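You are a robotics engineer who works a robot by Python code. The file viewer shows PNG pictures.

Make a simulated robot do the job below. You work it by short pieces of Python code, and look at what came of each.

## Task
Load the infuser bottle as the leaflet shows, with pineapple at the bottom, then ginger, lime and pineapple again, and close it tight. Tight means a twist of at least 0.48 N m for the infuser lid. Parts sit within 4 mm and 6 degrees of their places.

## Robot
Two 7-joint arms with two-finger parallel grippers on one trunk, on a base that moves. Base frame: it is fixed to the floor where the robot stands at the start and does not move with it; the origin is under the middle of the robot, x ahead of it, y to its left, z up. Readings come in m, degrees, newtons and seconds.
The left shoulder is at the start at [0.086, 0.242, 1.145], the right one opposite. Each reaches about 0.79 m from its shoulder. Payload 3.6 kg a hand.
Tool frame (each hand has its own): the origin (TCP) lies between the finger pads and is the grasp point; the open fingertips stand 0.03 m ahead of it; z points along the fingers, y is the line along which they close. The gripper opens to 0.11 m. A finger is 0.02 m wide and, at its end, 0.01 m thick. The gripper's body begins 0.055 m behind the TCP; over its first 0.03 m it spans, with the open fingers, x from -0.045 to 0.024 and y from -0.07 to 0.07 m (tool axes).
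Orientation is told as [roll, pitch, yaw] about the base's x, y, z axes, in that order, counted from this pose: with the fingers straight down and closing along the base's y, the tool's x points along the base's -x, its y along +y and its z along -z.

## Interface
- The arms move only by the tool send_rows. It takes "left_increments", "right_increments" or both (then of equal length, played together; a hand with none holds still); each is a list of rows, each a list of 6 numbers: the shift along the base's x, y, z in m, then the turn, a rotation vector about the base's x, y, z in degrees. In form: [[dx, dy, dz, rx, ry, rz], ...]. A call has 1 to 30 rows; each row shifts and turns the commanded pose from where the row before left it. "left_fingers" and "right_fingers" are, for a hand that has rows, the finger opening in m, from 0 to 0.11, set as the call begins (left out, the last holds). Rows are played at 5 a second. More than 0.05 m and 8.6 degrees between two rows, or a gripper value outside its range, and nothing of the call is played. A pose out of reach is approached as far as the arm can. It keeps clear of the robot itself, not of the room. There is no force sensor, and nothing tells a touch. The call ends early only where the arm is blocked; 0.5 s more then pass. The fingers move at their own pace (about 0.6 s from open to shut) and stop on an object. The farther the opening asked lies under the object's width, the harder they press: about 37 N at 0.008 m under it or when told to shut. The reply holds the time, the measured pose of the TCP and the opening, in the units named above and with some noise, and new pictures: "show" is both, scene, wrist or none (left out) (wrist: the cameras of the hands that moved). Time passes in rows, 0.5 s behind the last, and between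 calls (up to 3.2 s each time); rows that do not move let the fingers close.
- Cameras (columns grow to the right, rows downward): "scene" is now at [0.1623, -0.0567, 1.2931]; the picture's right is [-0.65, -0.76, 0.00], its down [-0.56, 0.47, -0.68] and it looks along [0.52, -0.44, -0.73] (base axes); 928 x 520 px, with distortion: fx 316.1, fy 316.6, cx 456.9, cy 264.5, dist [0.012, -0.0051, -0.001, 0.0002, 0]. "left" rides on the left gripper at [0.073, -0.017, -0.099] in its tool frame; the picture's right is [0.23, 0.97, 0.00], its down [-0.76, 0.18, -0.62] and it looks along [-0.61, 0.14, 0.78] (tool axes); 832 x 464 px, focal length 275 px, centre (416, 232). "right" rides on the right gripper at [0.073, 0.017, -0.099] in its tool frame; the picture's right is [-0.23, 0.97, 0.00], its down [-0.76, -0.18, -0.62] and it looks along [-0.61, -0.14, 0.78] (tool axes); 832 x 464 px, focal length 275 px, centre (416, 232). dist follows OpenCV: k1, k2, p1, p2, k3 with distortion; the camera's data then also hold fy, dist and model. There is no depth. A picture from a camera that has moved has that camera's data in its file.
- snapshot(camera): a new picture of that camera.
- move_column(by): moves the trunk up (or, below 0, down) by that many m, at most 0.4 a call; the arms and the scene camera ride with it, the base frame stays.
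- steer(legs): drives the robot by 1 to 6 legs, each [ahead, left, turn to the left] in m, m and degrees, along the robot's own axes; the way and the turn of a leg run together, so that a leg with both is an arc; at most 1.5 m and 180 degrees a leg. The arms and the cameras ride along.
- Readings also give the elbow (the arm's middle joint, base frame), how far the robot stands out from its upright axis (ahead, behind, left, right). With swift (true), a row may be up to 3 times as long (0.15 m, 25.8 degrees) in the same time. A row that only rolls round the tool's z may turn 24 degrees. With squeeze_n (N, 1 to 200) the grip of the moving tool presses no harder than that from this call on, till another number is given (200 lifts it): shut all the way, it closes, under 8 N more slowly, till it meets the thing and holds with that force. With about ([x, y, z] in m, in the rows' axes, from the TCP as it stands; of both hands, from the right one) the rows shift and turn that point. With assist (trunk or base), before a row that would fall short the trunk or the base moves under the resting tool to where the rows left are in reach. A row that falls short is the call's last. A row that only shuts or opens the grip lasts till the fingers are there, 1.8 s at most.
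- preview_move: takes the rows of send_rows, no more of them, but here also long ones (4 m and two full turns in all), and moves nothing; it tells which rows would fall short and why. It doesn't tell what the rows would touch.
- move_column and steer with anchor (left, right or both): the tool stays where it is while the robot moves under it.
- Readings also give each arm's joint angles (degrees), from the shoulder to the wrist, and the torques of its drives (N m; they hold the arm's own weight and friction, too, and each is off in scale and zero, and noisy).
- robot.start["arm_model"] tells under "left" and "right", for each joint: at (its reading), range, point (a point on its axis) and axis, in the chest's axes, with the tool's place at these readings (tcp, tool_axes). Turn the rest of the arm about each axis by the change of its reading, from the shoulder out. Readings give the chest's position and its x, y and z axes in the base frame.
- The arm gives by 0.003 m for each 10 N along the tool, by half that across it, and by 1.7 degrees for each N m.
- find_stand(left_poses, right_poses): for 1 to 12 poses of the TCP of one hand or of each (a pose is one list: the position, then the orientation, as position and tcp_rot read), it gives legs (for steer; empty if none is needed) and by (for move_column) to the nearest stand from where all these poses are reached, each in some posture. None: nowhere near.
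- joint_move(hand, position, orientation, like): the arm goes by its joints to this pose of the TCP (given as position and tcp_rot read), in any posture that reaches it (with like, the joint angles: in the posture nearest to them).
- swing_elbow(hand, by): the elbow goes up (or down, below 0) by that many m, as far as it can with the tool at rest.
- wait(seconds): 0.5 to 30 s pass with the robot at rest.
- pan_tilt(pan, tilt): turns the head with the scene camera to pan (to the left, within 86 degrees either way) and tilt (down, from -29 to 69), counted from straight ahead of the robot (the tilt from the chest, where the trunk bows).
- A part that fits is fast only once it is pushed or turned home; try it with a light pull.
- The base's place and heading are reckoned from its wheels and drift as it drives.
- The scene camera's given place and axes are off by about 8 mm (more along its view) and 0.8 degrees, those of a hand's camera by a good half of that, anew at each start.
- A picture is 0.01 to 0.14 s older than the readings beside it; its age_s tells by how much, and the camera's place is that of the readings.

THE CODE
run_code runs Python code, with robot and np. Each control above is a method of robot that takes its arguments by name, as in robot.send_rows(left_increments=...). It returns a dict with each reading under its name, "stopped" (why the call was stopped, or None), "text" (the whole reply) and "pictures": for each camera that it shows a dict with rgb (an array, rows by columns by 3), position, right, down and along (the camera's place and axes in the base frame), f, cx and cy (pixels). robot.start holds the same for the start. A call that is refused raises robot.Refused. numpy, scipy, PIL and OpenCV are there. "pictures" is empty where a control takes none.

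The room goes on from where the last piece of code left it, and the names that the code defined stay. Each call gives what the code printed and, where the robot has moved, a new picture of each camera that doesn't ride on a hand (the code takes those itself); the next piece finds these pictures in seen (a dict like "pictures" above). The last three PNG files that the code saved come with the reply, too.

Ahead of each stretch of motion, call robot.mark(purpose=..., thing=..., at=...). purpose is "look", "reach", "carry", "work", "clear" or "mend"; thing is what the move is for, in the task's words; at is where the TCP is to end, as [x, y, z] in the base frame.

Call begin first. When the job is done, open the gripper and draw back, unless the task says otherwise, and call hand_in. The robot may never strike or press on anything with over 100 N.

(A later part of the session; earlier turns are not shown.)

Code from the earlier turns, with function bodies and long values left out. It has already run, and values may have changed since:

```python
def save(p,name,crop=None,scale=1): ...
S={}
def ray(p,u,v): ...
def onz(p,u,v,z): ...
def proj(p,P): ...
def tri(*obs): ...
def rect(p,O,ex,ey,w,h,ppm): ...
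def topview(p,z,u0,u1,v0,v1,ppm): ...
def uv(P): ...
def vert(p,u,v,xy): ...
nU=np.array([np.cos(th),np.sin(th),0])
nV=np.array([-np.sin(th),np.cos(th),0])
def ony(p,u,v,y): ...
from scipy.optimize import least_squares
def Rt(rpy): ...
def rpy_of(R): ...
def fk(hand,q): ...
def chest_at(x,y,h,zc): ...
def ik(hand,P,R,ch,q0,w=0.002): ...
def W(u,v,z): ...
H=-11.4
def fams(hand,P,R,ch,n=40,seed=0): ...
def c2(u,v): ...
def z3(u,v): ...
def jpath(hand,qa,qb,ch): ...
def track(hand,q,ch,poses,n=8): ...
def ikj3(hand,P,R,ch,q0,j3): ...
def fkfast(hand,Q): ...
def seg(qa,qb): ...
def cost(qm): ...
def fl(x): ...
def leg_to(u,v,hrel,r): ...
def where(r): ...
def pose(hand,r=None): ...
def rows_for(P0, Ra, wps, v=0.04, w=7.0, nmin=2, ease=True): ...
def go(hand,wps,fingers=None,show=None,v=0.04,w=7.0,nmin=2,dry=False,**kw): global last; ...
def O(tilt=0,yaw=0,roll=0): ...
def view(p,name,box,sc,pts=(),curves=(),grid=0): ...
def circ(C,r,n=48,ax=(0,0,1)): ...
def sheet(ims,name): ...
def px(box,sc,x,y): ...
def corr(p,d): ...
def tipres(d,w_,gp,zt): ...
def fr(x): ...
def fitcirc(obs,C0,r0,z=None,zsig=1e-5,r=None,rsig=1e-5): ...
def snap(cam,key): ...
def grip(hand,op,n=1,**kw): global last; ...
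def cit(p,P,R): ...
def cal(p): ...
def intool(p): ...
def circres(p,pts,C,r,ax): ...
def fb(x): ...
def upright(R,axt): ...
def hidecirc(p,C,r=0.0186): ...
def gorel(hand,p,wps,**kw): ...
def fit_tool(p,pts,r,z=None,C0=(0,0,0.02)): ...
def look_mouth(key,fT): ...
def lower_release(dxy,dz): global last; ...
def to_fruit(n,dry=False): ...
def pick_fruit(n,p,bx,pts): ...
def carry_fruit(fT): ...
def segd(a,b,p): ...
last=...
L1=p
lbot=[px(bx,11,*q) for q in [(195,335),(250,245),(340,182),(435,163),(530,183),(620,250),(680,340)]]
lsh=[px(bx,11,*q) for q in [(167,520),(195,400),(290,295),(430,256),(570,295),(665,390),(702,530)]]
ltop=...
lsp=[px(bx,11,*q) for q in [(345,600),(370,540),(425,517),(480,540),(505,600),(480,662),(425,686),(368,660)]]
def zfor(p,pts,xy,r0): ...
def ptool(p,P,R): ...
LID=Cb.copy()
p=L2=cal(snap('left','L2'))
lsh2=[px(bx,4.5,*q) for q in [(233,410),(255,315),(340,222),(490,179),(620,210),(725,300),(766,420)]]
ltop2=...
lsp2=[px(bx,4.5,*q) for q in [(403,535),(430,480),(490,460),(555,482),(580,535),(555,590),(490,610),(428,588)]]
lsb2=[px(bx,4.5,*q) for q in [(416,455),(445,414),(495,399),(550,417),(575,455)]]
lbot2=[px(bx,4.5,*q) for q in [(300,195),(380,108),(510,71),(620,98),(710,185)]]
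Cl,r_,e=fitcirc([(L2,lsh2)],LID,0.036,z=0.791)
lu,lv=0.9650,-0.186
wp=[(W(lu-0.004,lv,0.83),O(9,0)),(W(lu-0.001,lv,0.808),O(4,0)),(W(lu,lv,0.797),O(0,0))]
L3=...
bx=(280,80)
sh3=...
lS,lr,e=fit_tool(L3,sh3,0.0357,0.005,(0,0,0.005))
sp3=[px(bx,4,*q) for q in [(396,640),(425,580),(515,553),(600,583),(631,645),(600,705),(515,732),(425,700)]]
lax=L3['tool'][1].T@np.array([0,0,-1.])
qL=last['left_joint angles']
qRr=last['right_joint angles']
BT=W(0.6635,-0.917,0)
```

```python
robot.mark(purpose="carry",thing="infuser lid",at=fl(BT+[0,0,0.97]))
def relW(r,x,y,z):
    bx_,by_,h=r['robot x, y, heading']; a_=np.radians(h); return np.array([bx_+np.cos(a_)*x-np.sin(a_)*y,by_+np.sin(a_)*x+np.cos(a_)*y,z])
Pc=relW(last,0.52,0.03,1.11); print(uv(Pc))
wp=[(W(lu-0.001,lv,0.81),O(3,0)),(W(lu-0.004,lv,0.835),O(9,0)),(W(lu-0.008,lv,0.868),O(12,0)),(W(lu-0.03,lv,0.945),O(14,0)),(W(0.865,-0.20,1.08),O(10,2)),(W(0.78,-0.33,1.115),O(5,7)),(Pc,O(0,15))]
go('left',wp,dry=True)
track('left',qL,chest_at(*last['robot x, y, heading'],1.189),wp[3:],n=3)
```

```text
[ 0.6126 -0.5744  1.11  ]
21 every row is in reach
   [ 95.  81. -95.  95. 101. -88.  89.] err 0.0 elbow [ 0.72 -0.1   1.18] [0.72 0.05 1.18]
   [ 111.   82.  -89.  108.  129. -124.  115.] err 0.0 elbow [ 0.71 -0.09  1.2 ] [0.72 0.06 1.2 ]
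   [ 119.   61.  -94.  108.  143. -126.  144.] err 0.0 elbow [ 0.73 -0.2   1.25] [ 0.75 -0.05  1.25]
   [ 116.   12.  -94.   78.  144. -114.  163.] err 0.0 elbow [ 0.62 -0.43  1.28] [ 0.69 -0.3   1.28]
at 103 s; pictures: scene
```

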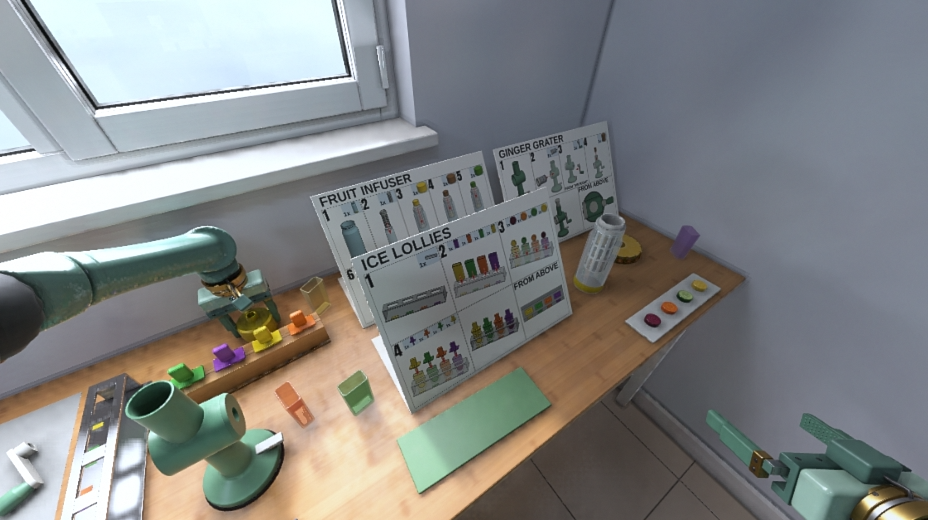

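```python
wp[-1]=(Pc,O(0,10))
P0,R0_=pose('left')
rows=rows_for(P0,R0_,wp[:3],v=0.022,w=4.5,ease=False)+rows_for(*wp[2],wp[3:],v=0.042)
print(len(rows))
last=robot.send_rows(left_increments=rows); where(last)
if not last['stopped'] and last['left_opening']>0.066:
    lg=leg_to(0.175,-0.675,-22,last); print(lg)
    last=robot.steer(legs=[lg]); where(last)
    p=L4=cal(snap('left','L4')); save(p,'l.png',scale=1.3)
    q=snap('right','R4'); save(q,'r.png',scale=1.3)
```

```text
22
base uv [ 0.2255 -0.2258] rel heading -45.3 stopped None t 107.6
left [ 0.6119 -0.5729  1.1109] [ 0.3 -0.2 10.3] 0.069 q [118.4, 10.7, -98.4, 75.8, 146.0, -110.8, 154.9] elbow [ 0.675 -0.297  1.288]
right [ 0.2753 -0.7422  0.9287] [  0.2 -60.  -35. ] 0.1103 q [-26.5, 44.2, 14.6, 140.4, 39.5, -50.8, 35.3] elbow [-0.121 -0.535  0.988]
[0.20833054884991908, -0.40469467935740383, 23.300000000000004]
base uv [ 0.1768 -0.6713] rel heading -21.8 stopped None t 110.8
left [ 0.6654 -0.8414  1.11  ] [ 0.4 -0.2 33.1] 0.069 q [118.4, 10.8, -98.5, 75.8, 146.1, -110.8, 154.8] elbow [ 0.617 -0.558  1.287]
right [ 0.4213 -1.1281  0.9278] [  0.4 -59.9 -12.1] 0.1103 q [-26.5, 44.2, 14.6, 140.3, 39.5, -50.8, 35.3] elbow [-0.026 -1.09   0.99 ]
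at 111 s; pictures: scene, l.png, r.png
```

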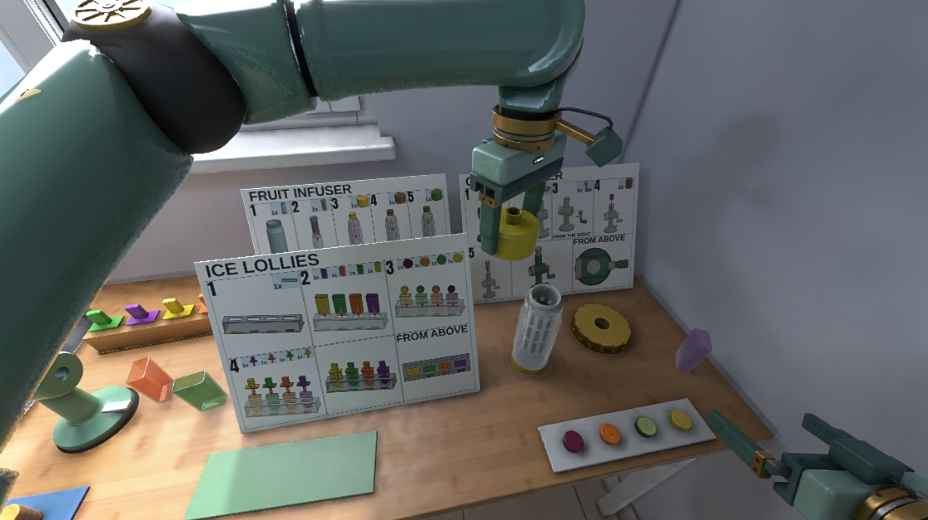

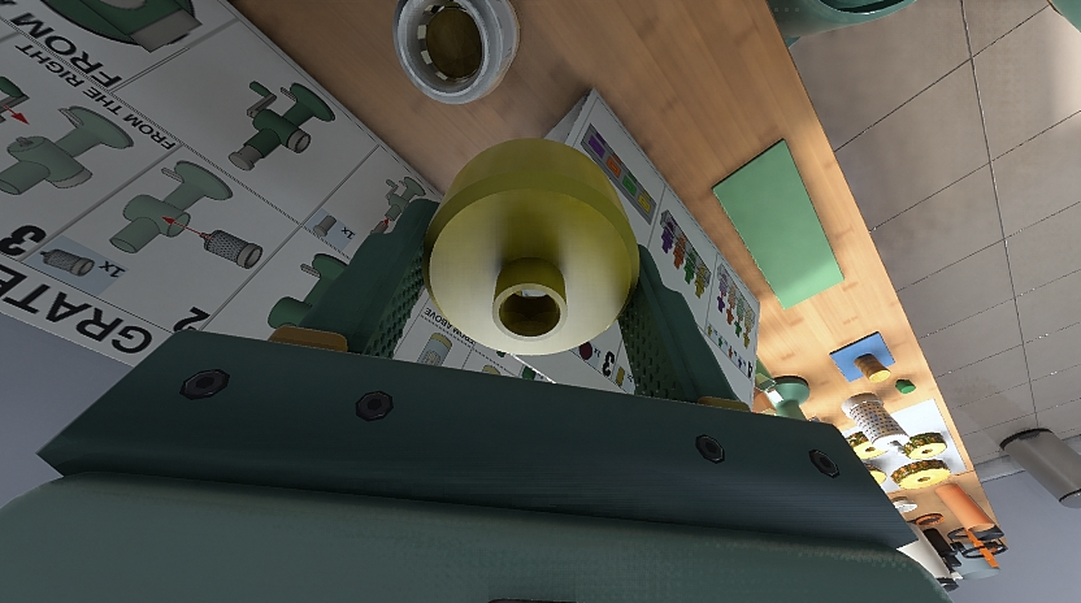

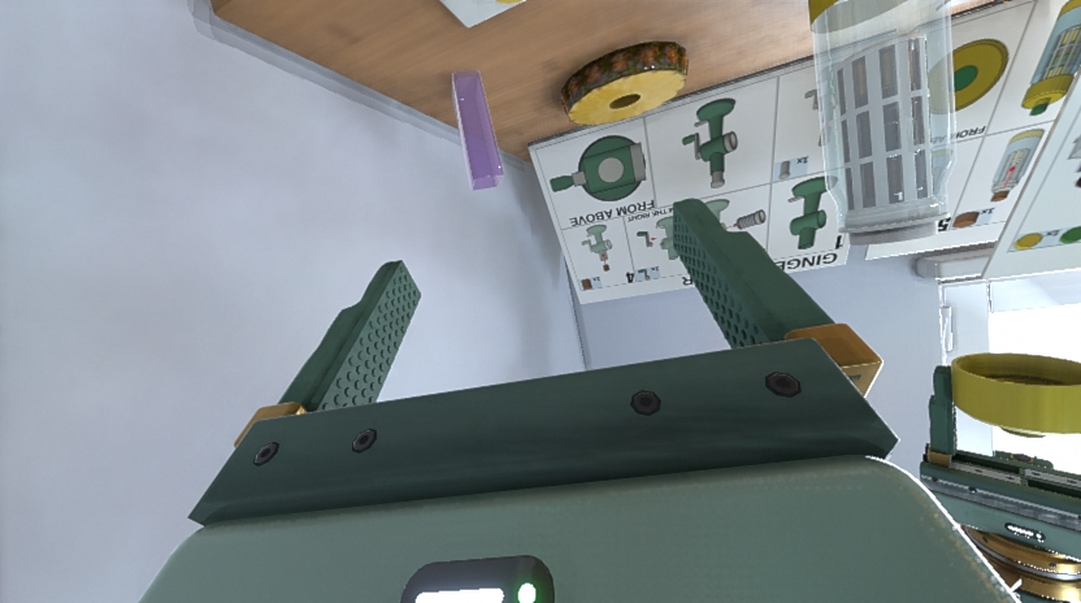

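```python
sc=S['s4']=seen['scene']
view(L4,'l1.png',(295,0,410,90),9,curves=[circ(BT+[0,0,0.958],0.0248)])
view(L4,'l2.png',(300,90,520,290),4.5,curves=[circ(L4['tool'][0]+L4['tool'][1]@lS,0.0357,ax=L4['tool'][1]@lax),circ(L4['tool'][0]+L4['tool'][1]@(lS+lax*0.034),0.0357,ax=L4['tool'][1]@lax)])
print(uv(onz(sc,545,295,0.958)))
```

```text
[ 0.6571 -0.9205  0.958 ]
at 111 s; pictures: l1.png, l2.png
```

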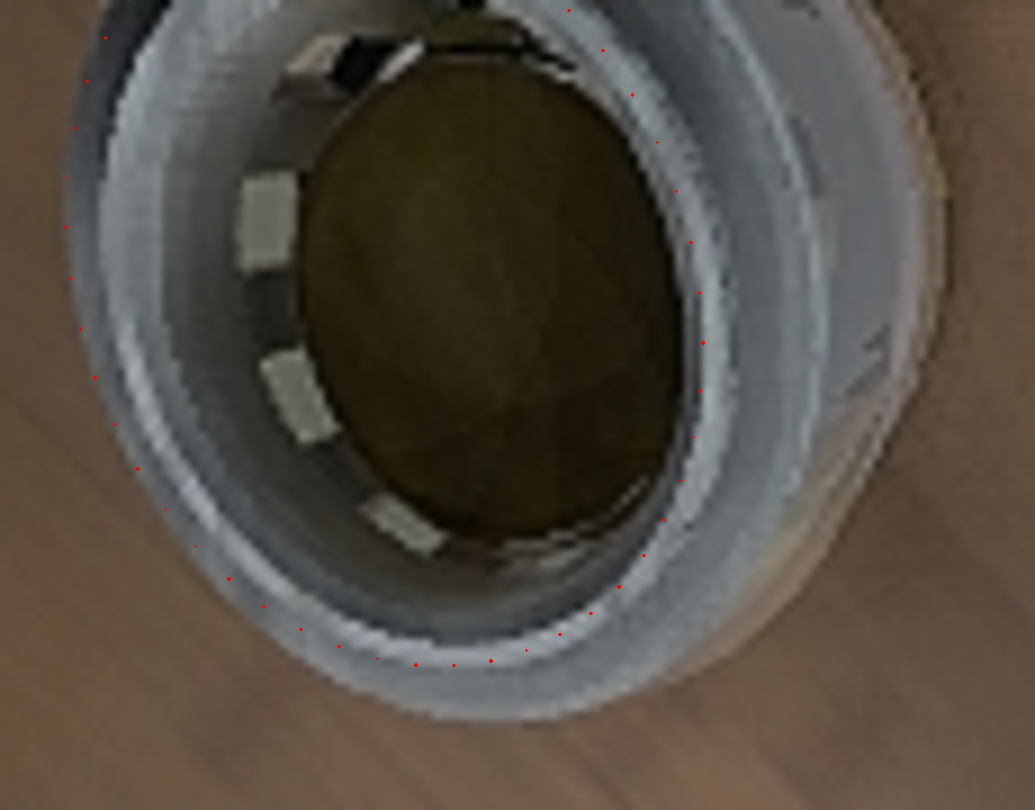

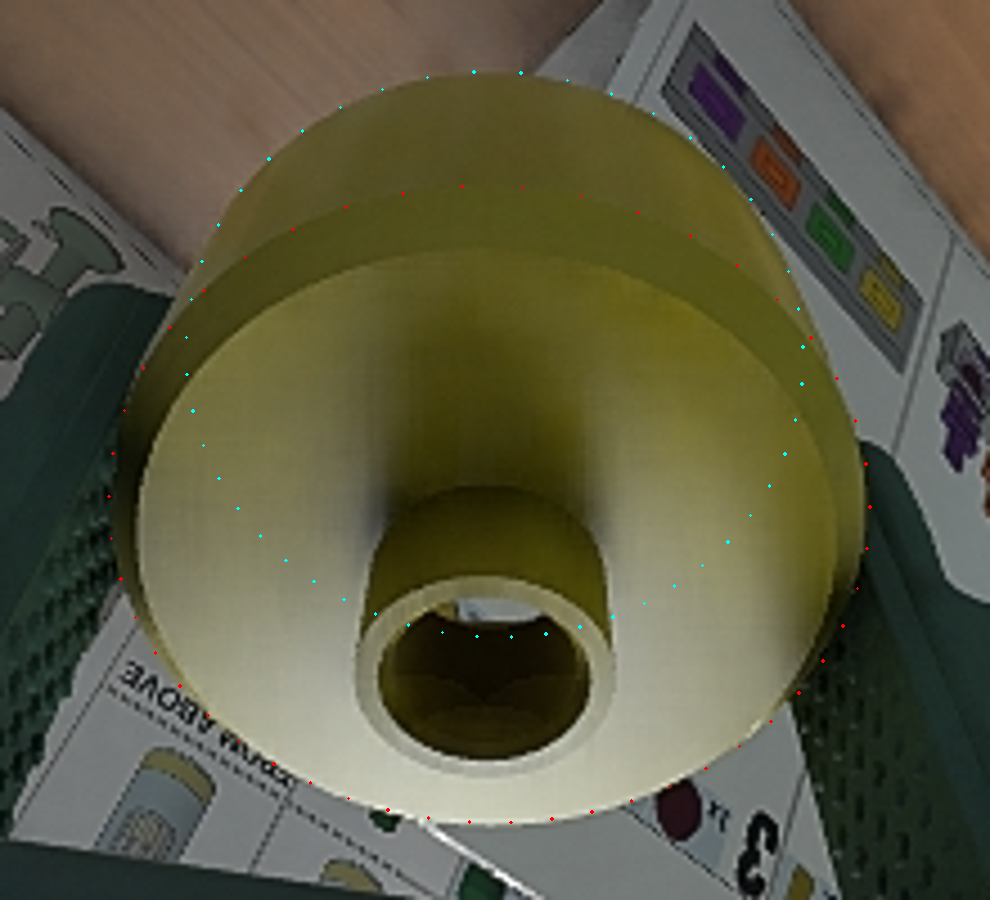

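```python
bx=(295,0)
pts=[px(bx,9,*q) for q in [(140,35),(100,220),(125,400),(205,545),(330,640),(460,668),(580,640),(680,545),(730,380),(700,190),(620,40)]]
Cm,rm,e=fitcirc([(L4,pts)],BT+[0,0,0.958],0.0248,z=0.958); print(uv(Cm),rm,e)
MT=Cm.copy()
Rl=upright(O(0,38),lax); lB=lS+lax*0.034
Ph=MT+[0,0,0.008]-Rl@lB
wp=[(Ph+[0,0,0.045]+nV*0.012,Rl),(Ph,Rl)]
gorel('left',L4,wp,dry=True); gorel('left',L4,wp,v=0.03); where(last)
p=L5=cal(snap('left','L5')); Pt,Rt_=p['tool']; print('lid bottom',uv(Pt+Rt_@lB))
view(p,'l1.png',(310,0,510,200),5,curves=[circ(MT,0.0248),circ(MT-[0,0,0.0113],0.0308),circ(Pt+Rt_@lB,0.0357),circ([MT[0],MT[1],0.761],0.0364)])
q=R5=snap('right','R5'); view(q,'r1.png',(600,100,780,260),6,curves=[circ(MT,0.0248),circ(Pt+Rt_@lB,0.0357)])
s5=robot.snapshot(camera='scene')['pictures']['scene']; view(s5,'s1.png',(500,230,600,390),6,curves=[circ(MT,0.0248),circ(Pt+Rt_@lB,0.0357),circ([MT[0],MT[1],0.761],0.0364)])
```

```text
[ 0.6623 -0.9153  0.958 ] 0.02483561890985351 0.6240400497574788
5 every row is in reach
base uv [ 0.1767 -0.6709] rel heading -21.8 stopped None t 112.3
left [ 0.6642 -0.914   1.0074] [ 0.1  0.2 38. ] 0.069 q [106.1, -3.0, -101.3, 59.4, 134.0, -100.9, 152.3] elbow [ 0.604 -0.632  1.22 ]
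right [ 0.4207 -1.1274  0.9297] [  0.3 -59.9 -12.1] 0.1103 q [-26.5, 44.2, 14.6, 140.4, 39.5, -50.8, 35.3] elbow [-0.026 -1.09   0.99 ]
lid bottom [ 0.6628 -0.9146  0.9671]
at 112 s; pictures: scene, l1.png, r1.png, s1.png
```

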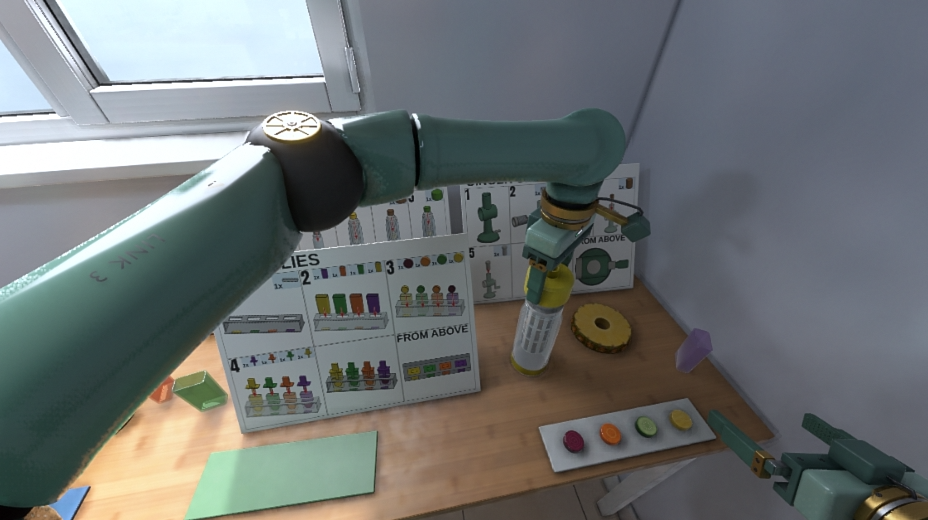

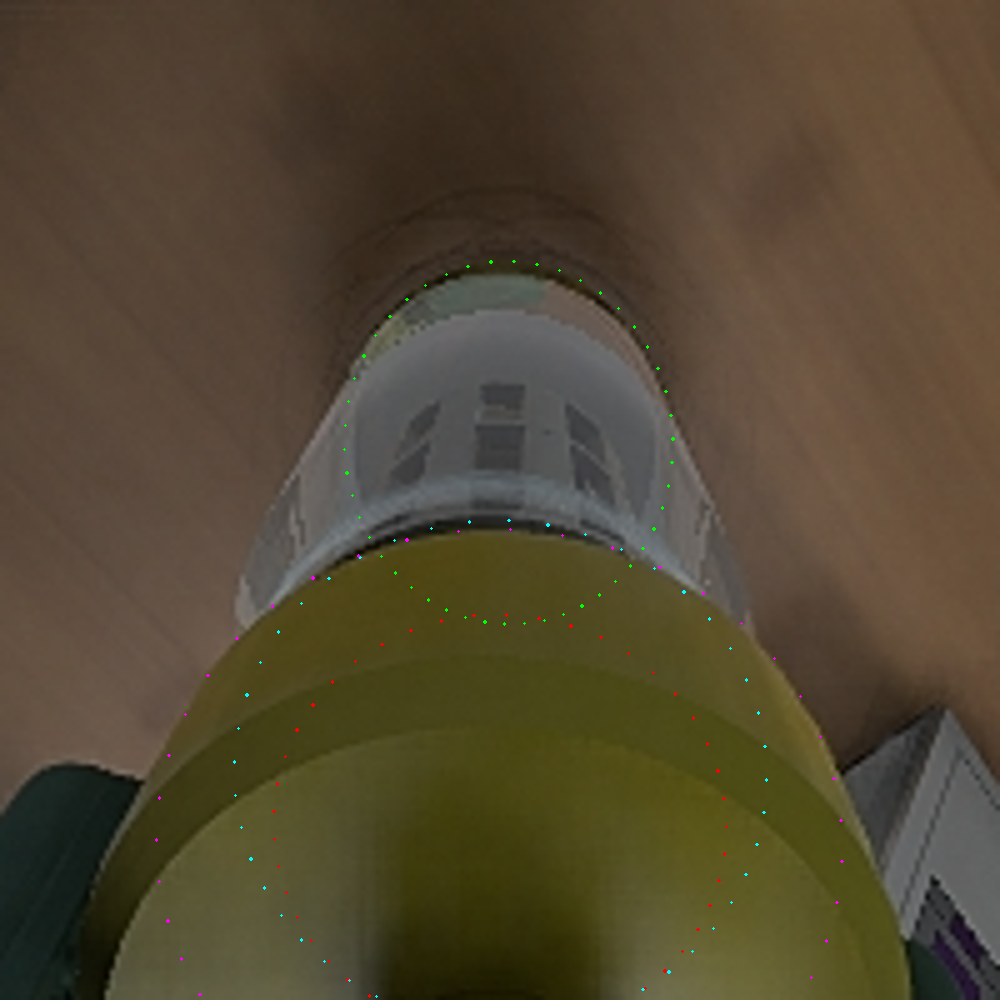

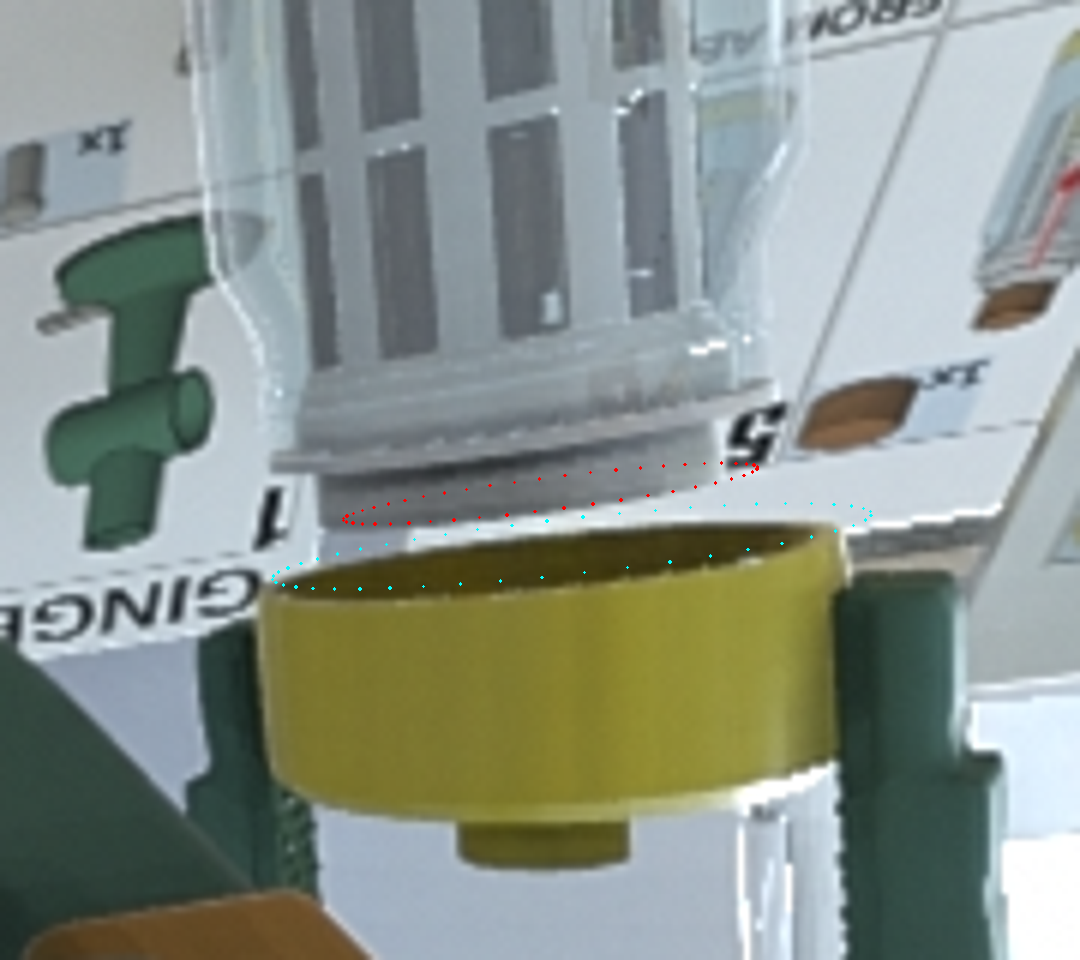

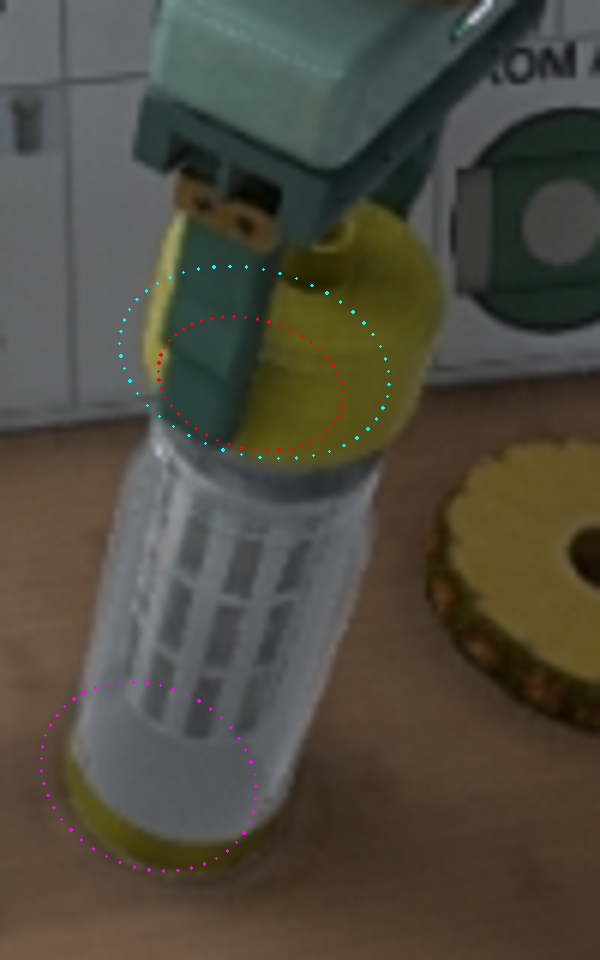

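```python
dxy=nU*-0.0005+nV*-0.0014
t0=last['left_joint torques']; print(t0)
last=robot.send_rows(left_increments=[fl(np.r_[dxy+[0,0,-0.007],0,0,0]),[0,0,-0.008,0,0,0],[0,0,-0.007,0,0,0],[0,0,-0.005,0,0,0],[0,0,-0.003,0,0,0]]); where(last); print(last['left_joint torques'])
def lidlook(key):
    p=cal(snap('left',key)); Pt,Rt_=p['tool']; print('lid bottom',uv(Pt+Rt_@lB))
    q=snap('right',key+'r'); view(q,'r1.png',(600,70,780,230),6)
    view(p,'l1.png',(300,40,520,290),4,curves=[circ(Pt+Rt_@lS,0.0357),circ(Pt+Rt_@lB,0.0357),circ([MT[0],MT[1],0.761],0.0364)])
lidlook('L6')
```

```text
[18.21, 0.76, 6.05, -0.27, -0.07, 0.12, 0.03]
base uv [ 0.1768 -0.6709] rel heading -21.8 stopped None t 113.6
left [ 0.6617 -0.9157  0.9768] [ 0.   0.3 38. ] 0.069 q [102.9, -3.5, -102.2, 58.9, 130.4, -97.9, 151.0] elbow [ 0.601 -0.633  1.203]
right [ 0.4207 -1.1274  0.9296] [  0.3 -59.9 -12.1] 0.1103 q [-26.5, 44.2, 14.6, 140.4, 39.5, -50.8, 35.3] elbow [-0.026 -1.09   0.99 ]
[18.26, -0.03, 5.72, -0.41, -0.02, -0.02, 0.07]
lid bottom [ 0.6612 -0.9162  0.937 ]
at 114 s; pictures: scene, r1.png, l1.png
```

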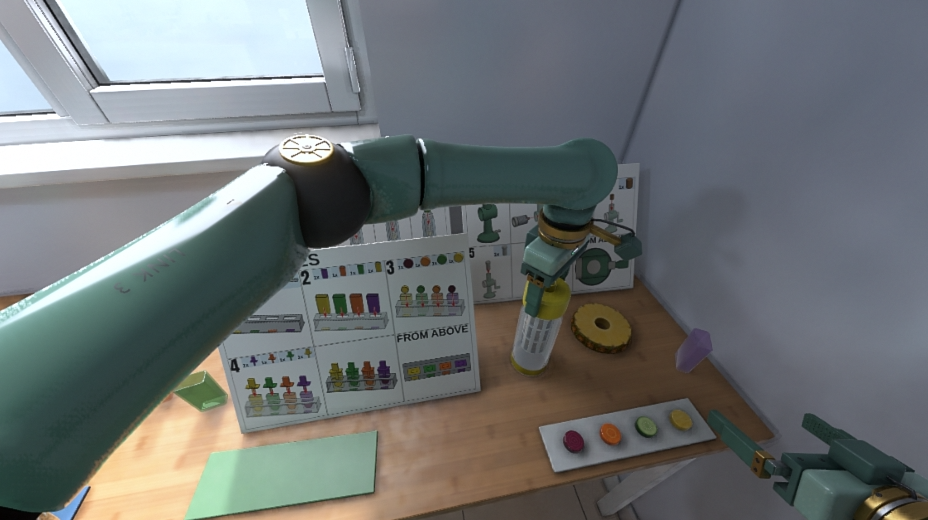

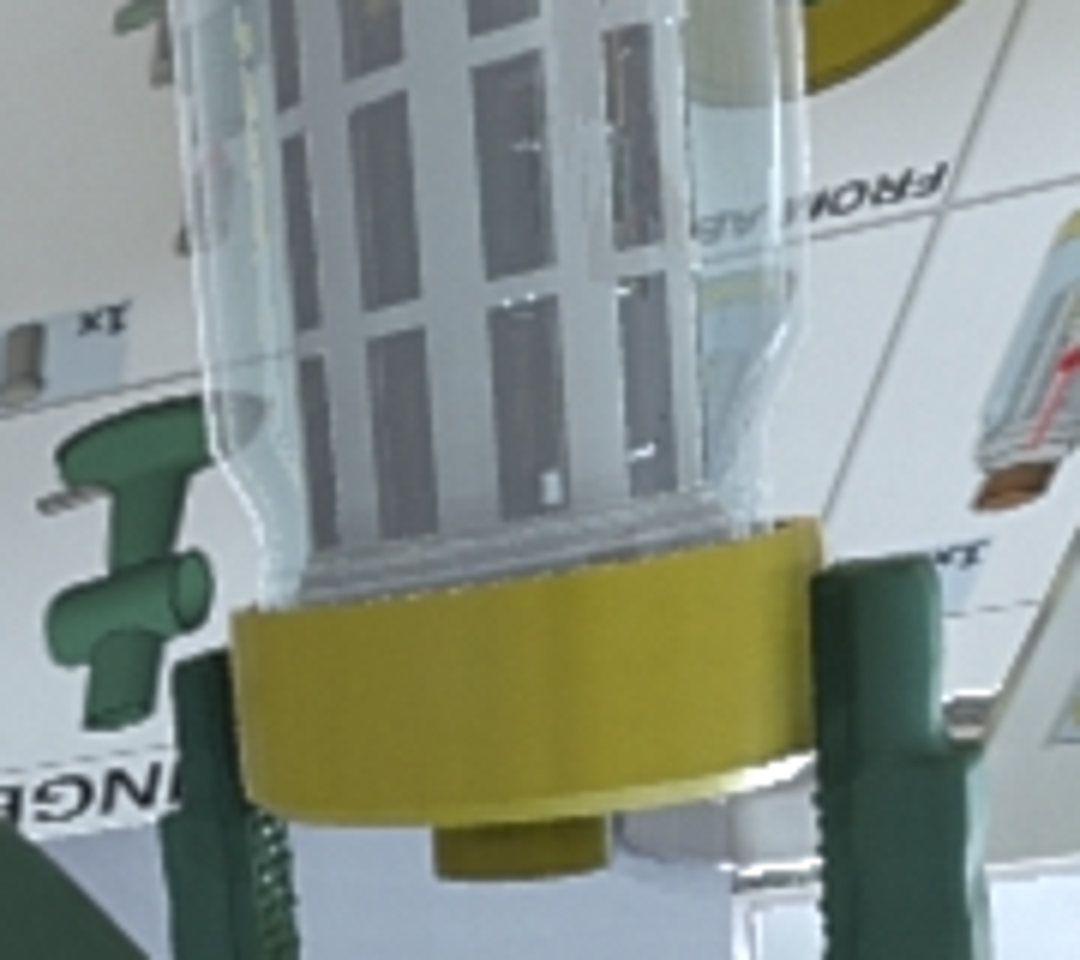

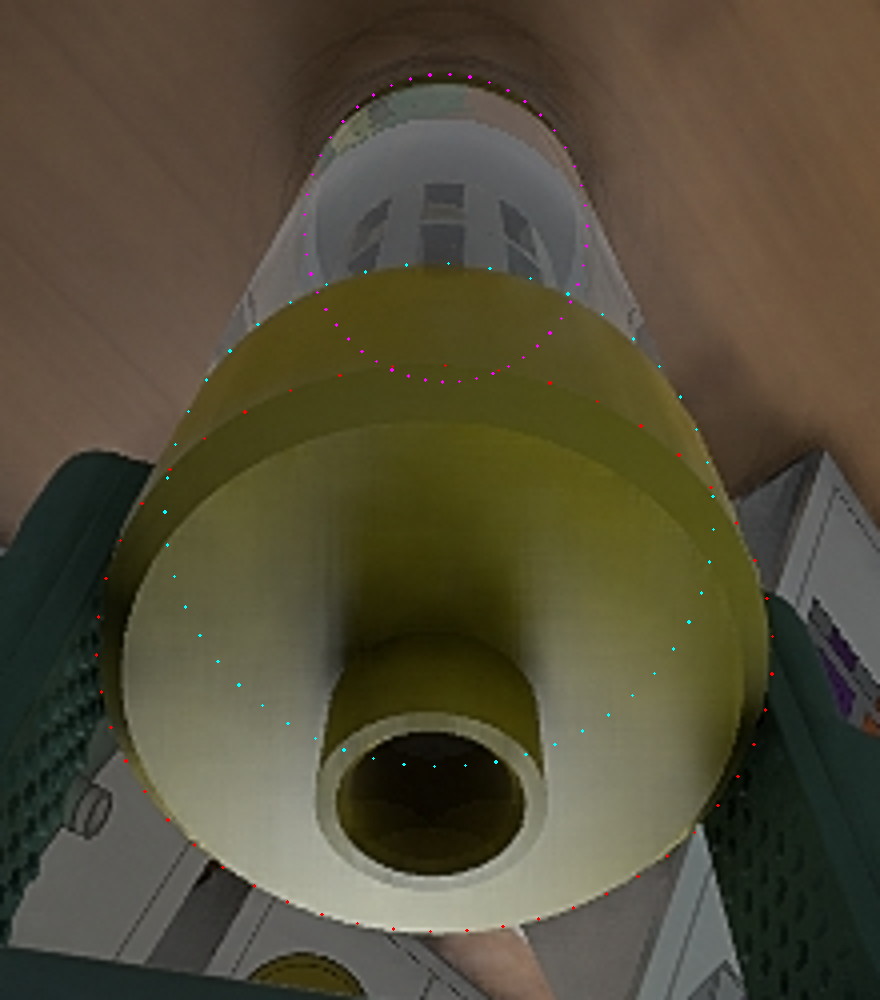

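```python
dxy=nU*0.0005+nV*-0.0003
last=robot.send_rows(left_increments=[fl(np.r_[dxy+[0,0,-0.003],0,0,0]),[0,0,-0.002,0,0,0],[0,0,-0.0015,0,0,0]]); where(last); print(last['left_joint torques'])
lidlook('L7')
```

```text
base uv [ 0.1768 -0.6709] rel heading -21.8 stopped None t 114.3
left [ 0.6641 -0.9151  0.9716] [ 0.1  0.2 38. ] 0.069 q [102.2, -3.8, -102.3, 58.2, 129.9, -97.6, 150.6] elbow [ 0.602 -0.635  1.2  ]
right [ 0.4205 -1.1272  0.9298] [  0.3 -59.9 -12.1] 0.1103 q [-26.5, 44.2, 14.6, 140.3, 39.5, -50.8, 35.3] elbow [-0.026 -1.09   0.99 ]
[16.41, -0.14, 5.1, -0.45, -0.09, 0.05, -0.01]
lid bottom [ 0.6625 -0.9164  0.932 ]
at 114 s; pictures: scene, r1.png, l1.png
```

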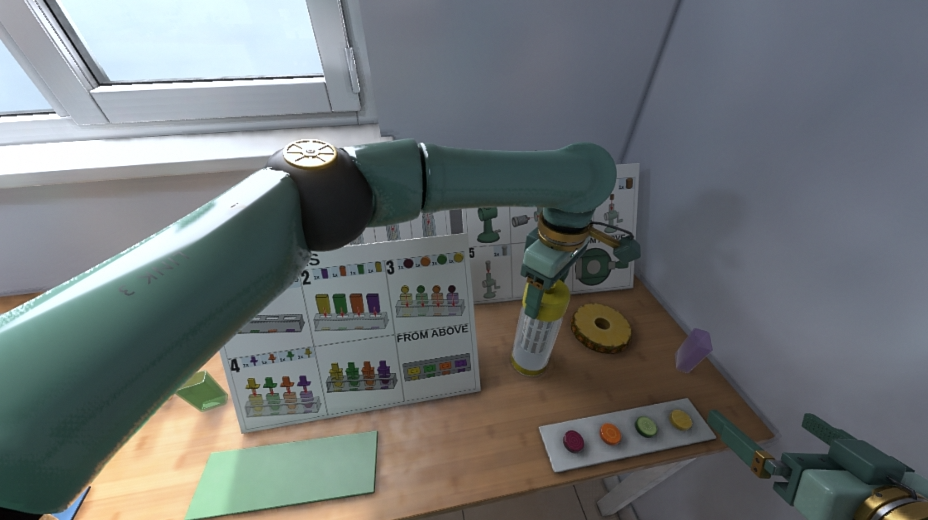

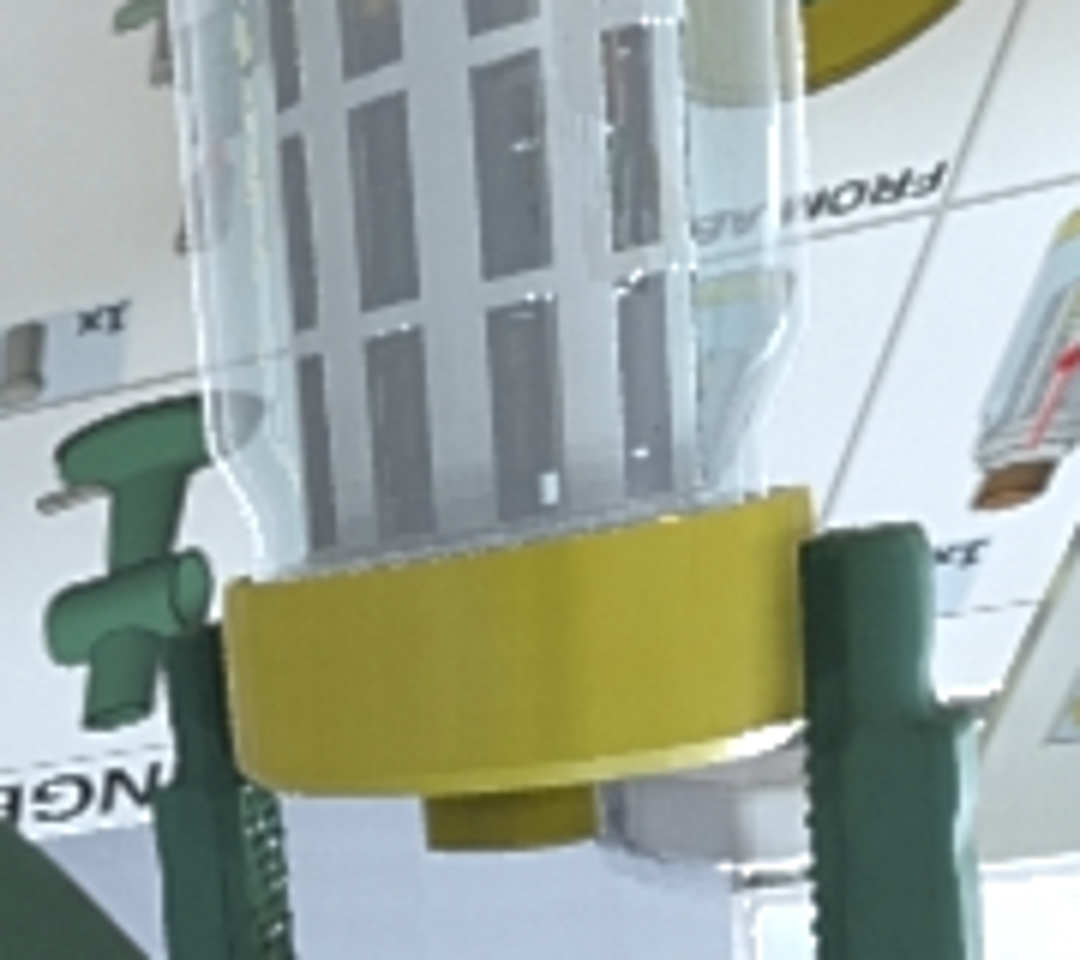

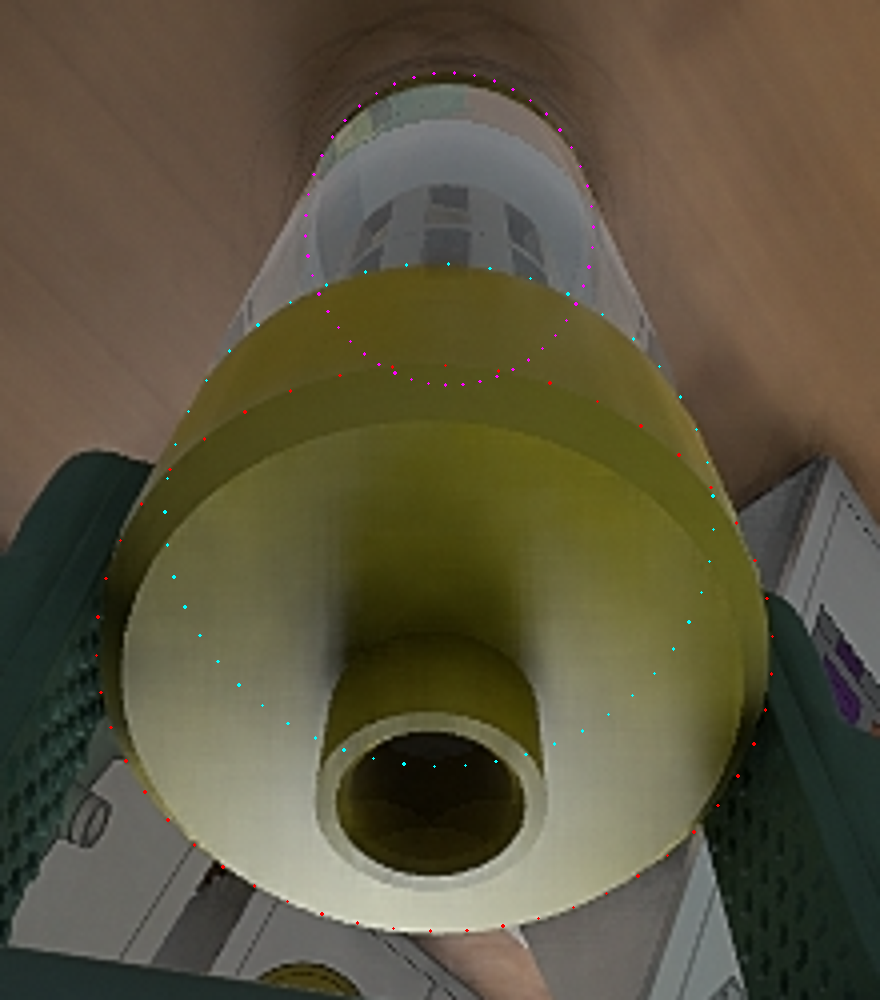

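```python
AX=W(0.6625,-0.9158,0)
Rh=O(65,4); dh=Rh[:,2].copy(); dh[2]=0; dh/=np.linalg.norm(dh)
Ph=AX+[0,0,0.852]-dh*0.014
robot.mark(purpose="reach",thing="infuser bottle, to hold it",at=fl(Ph))
wp=[(W(0.50,-0.99,0.90),O(63,-2)),(Ph-dh*0.075+[0,0,0.012],Rh)]
go('right',wp+[(Ph,Rh)],dry=True)
track('right',last['right_joint angles'],chest_at(*last['robot x, y, heading'],1.189),wp+[(Ph,Rh)],n=3)
go('right',wp,fingers=0.10); where(last)
q=R8=snap('right','R8'); save(q,'r.png',scale=1.5)
sheet([view(q,None,(280,185,350,255),9),view(q,None,(485,135,555,205),9)],'t1.png')
```

```text
10 every row is in reach
   [ -8.  29. -18. 138.  20. -58.  34.] err 0.001 elbow [-0.15 -1.03  0.91] [ 0.06 -1.04  0.91]
   [  4.  18. -30. 122.  13. -51.  28.] err 0.0 elbow [-0.07 -1.    0.88] [ 0.13 -1.    0.88]
   [ 16.  11. -32. 106.  13. -48.  26.] err 0.0 elbow [-0.   -1.01  0.88] [ 0.2  -0.99  0.88]
base uv [ 0.1767 -0.6709] rel heading -21.8 stopped None t 116.5
left [ 0.664  -0.915   0.9715] [ 0.1  0.2 38. ] 0.069 q [102.2, -3.9, -102.3, 58.2, 129.8, -97.6, 150.6] elbow [ 0.602 -0.635  1.2  ]
right [ 0.5749 -0.9217  0.8652] [ -0.6 -65.    4.3] 0.1 q [3.9, 15.6, -28.9, 120.9, 14.3, -52.2, 25.4] elbow [ 0.125 -0.987  0.881]
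at 117 s; pictures: scene, r.png, t1.png
```

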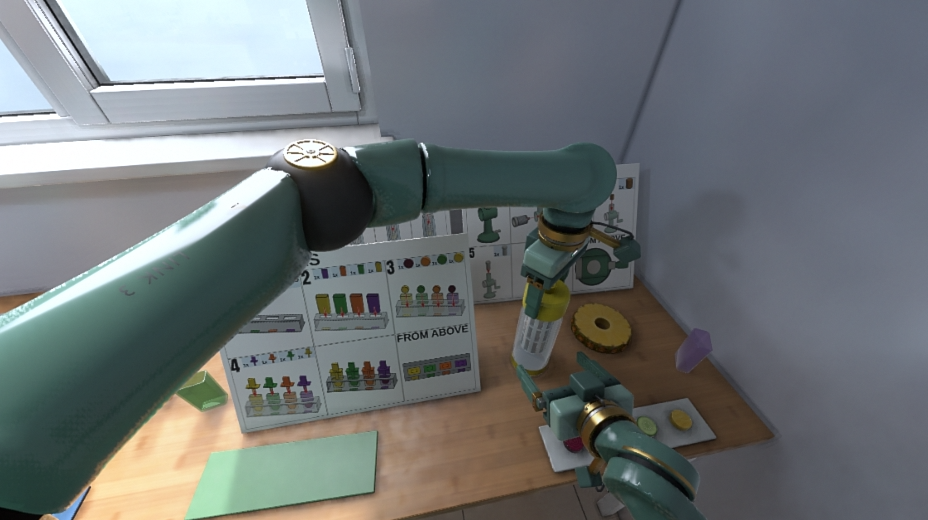

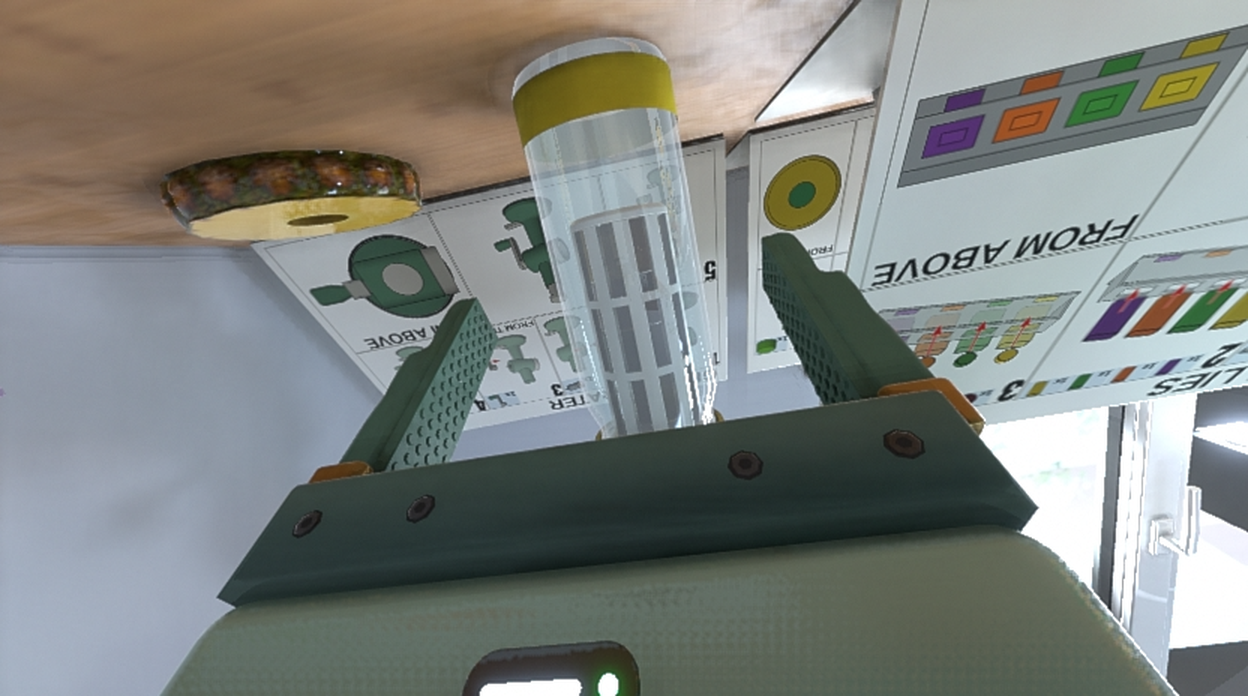

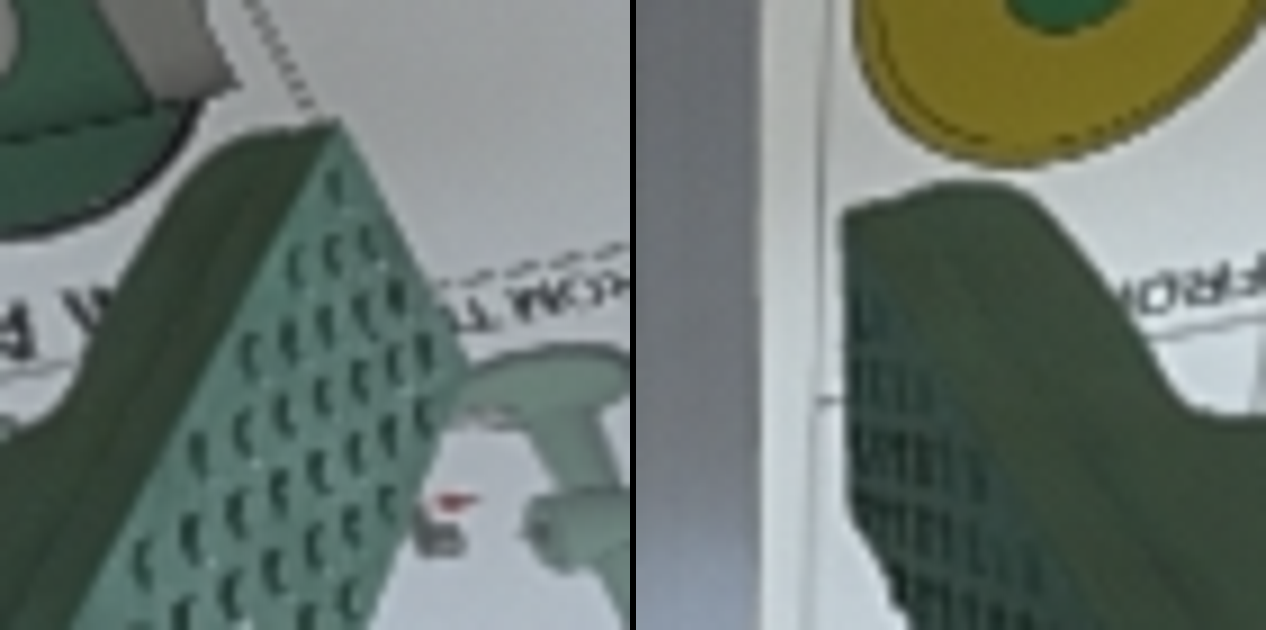

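```python
Pq,Rq=R8['tcp']; camTR=ptool(R8,Pq,Rq); print(camTR['position'])
tipR=[(0.1,1,-1,px((280,185),9,338,120)),(0.1,-1,-1,px((280,185),9,472,372)),(0.1,1,1,px((485,135),9,843-636,210)),(0.1,-1,1,px((485,135),9,848-636,515))]
def frR(x):
    q=corr(camTR,x[:6]); return np.r_[np.concatenate([(proj(q,[sx*0.0097,sy*(op/2+0.0002),0.0298])-o)/0.5 for op,sx,sy,o in tipR]),x[:2]/0.004,x[2]/0.007,x[3:6]/np.radians(0.45)]
o=least_squares(frR,np.zeros(6),x_scale=0.001); dR=o.x; print(dR[:3],np.degrees(dR[3:]),o.fun.round(1))
R8c=corr(R8,dR)
cur=[np.concatenate([circ(AX+[0,0,z],0.0362,90) for z in (0.765,0.785,0.83,0.87,0.905)])]
view(R8c,'r1.png',(325,15,505,300),3.6,curves=cur)
```

```text
[ 0.0735  0.0186 -0.0982]
[ 0.0008 -0.0002  0.0002] [-0.0175  0.0827  0.0016] [ 0.1 -0.  -0.1 -0.  -0.4 -0.   0.4  0.   0.2 -0.1  0.  -0.   0.2  0. ]
at 117 s; pictures: r1.png
```

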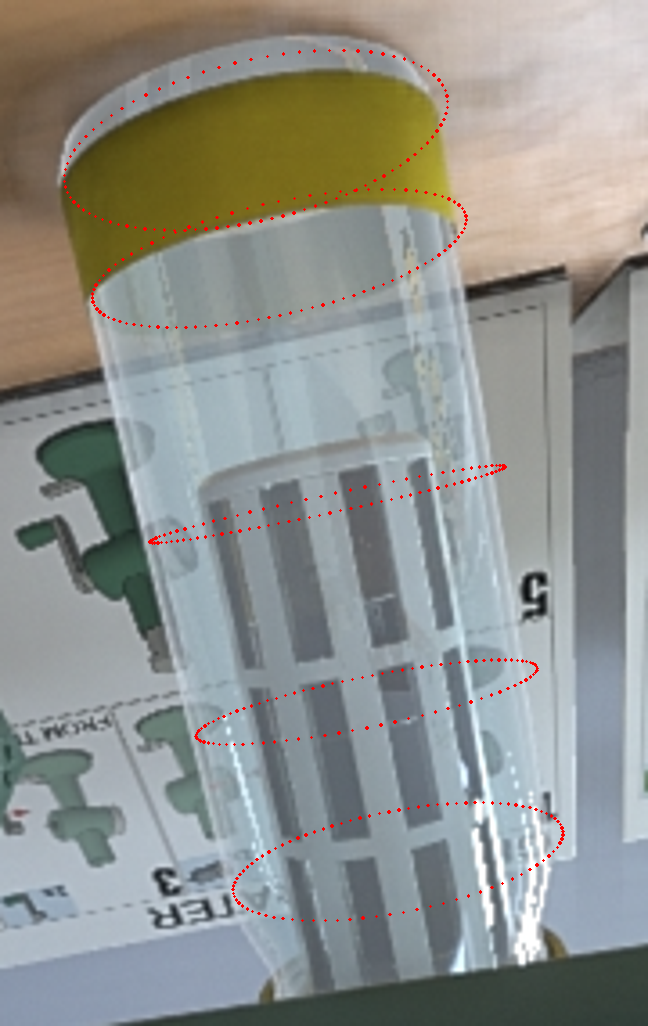

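```python
Ph2=Ph-Rh[:,1]*0.001
go('right',[(Ph2,Rh)],v=0.025); where(last); print(last['left_joint torques'])
if not last['stopped']:
    print(grip('right',0.061)); where(last); print(last['left_joint torques'],last['right_joint torques'])
    p=cal(snap('left','L9')); save(p,'l.png'); q=snap('right','R9'); save(q,'r.png')
```

```text
base uv [ 0.1767 -0.6709] rel heading -21.8 stopped None t 118.0
left [ 0.6641 -0.915   0.9715] [ 0.1  0.2 38. ] 0.069 q [102.2, -3.8, -102.3, 58.2, 129.8, -97.6, 150.6] elbow [ 0.602 -0.635  1.2  ]
right [ 0.6485 -0.9185  0.8506] [  0.7 -65.    3.7] 0.1 q [15.8, 9.9, -30.9, 104.7, 15.5, -48.0, 23.3] elbow [ 0.198 -0.981  0.882]
[16.43, 0.1, 4.97, -0.5, -0.08, 0.11, 0.02]
0.0712
base uv [ 0.1768 -0.6709] rel heading -21.8 stopped None t 118.6
left [ 0.6641 -0.915   0.9715] [ 0.1  0.2 38. ] 0.069 q [102.2, -3.8, -102.3, 58.2, 129.8, -97.6, 150.7] elbow [ 0.602 -0.635  1.2  ]
right [ 0.6476 -0.9184  0.8509] [  0.8 -64.9   3.7] 0.0712 q [15.6, 10.0, -30.9, 104.8, 15.4, -48.0, 23.3] elbow [ 0.193 -0.983  0.882]
[16.62, 0.39, 4.96, -0.09, -0.17, 0.19, -0.02] [10.21, -2.65, 0.59, 5.15, -0.04, 0.48, -0.03]
at 119 s; pictures: scene, l.png, r.png
```

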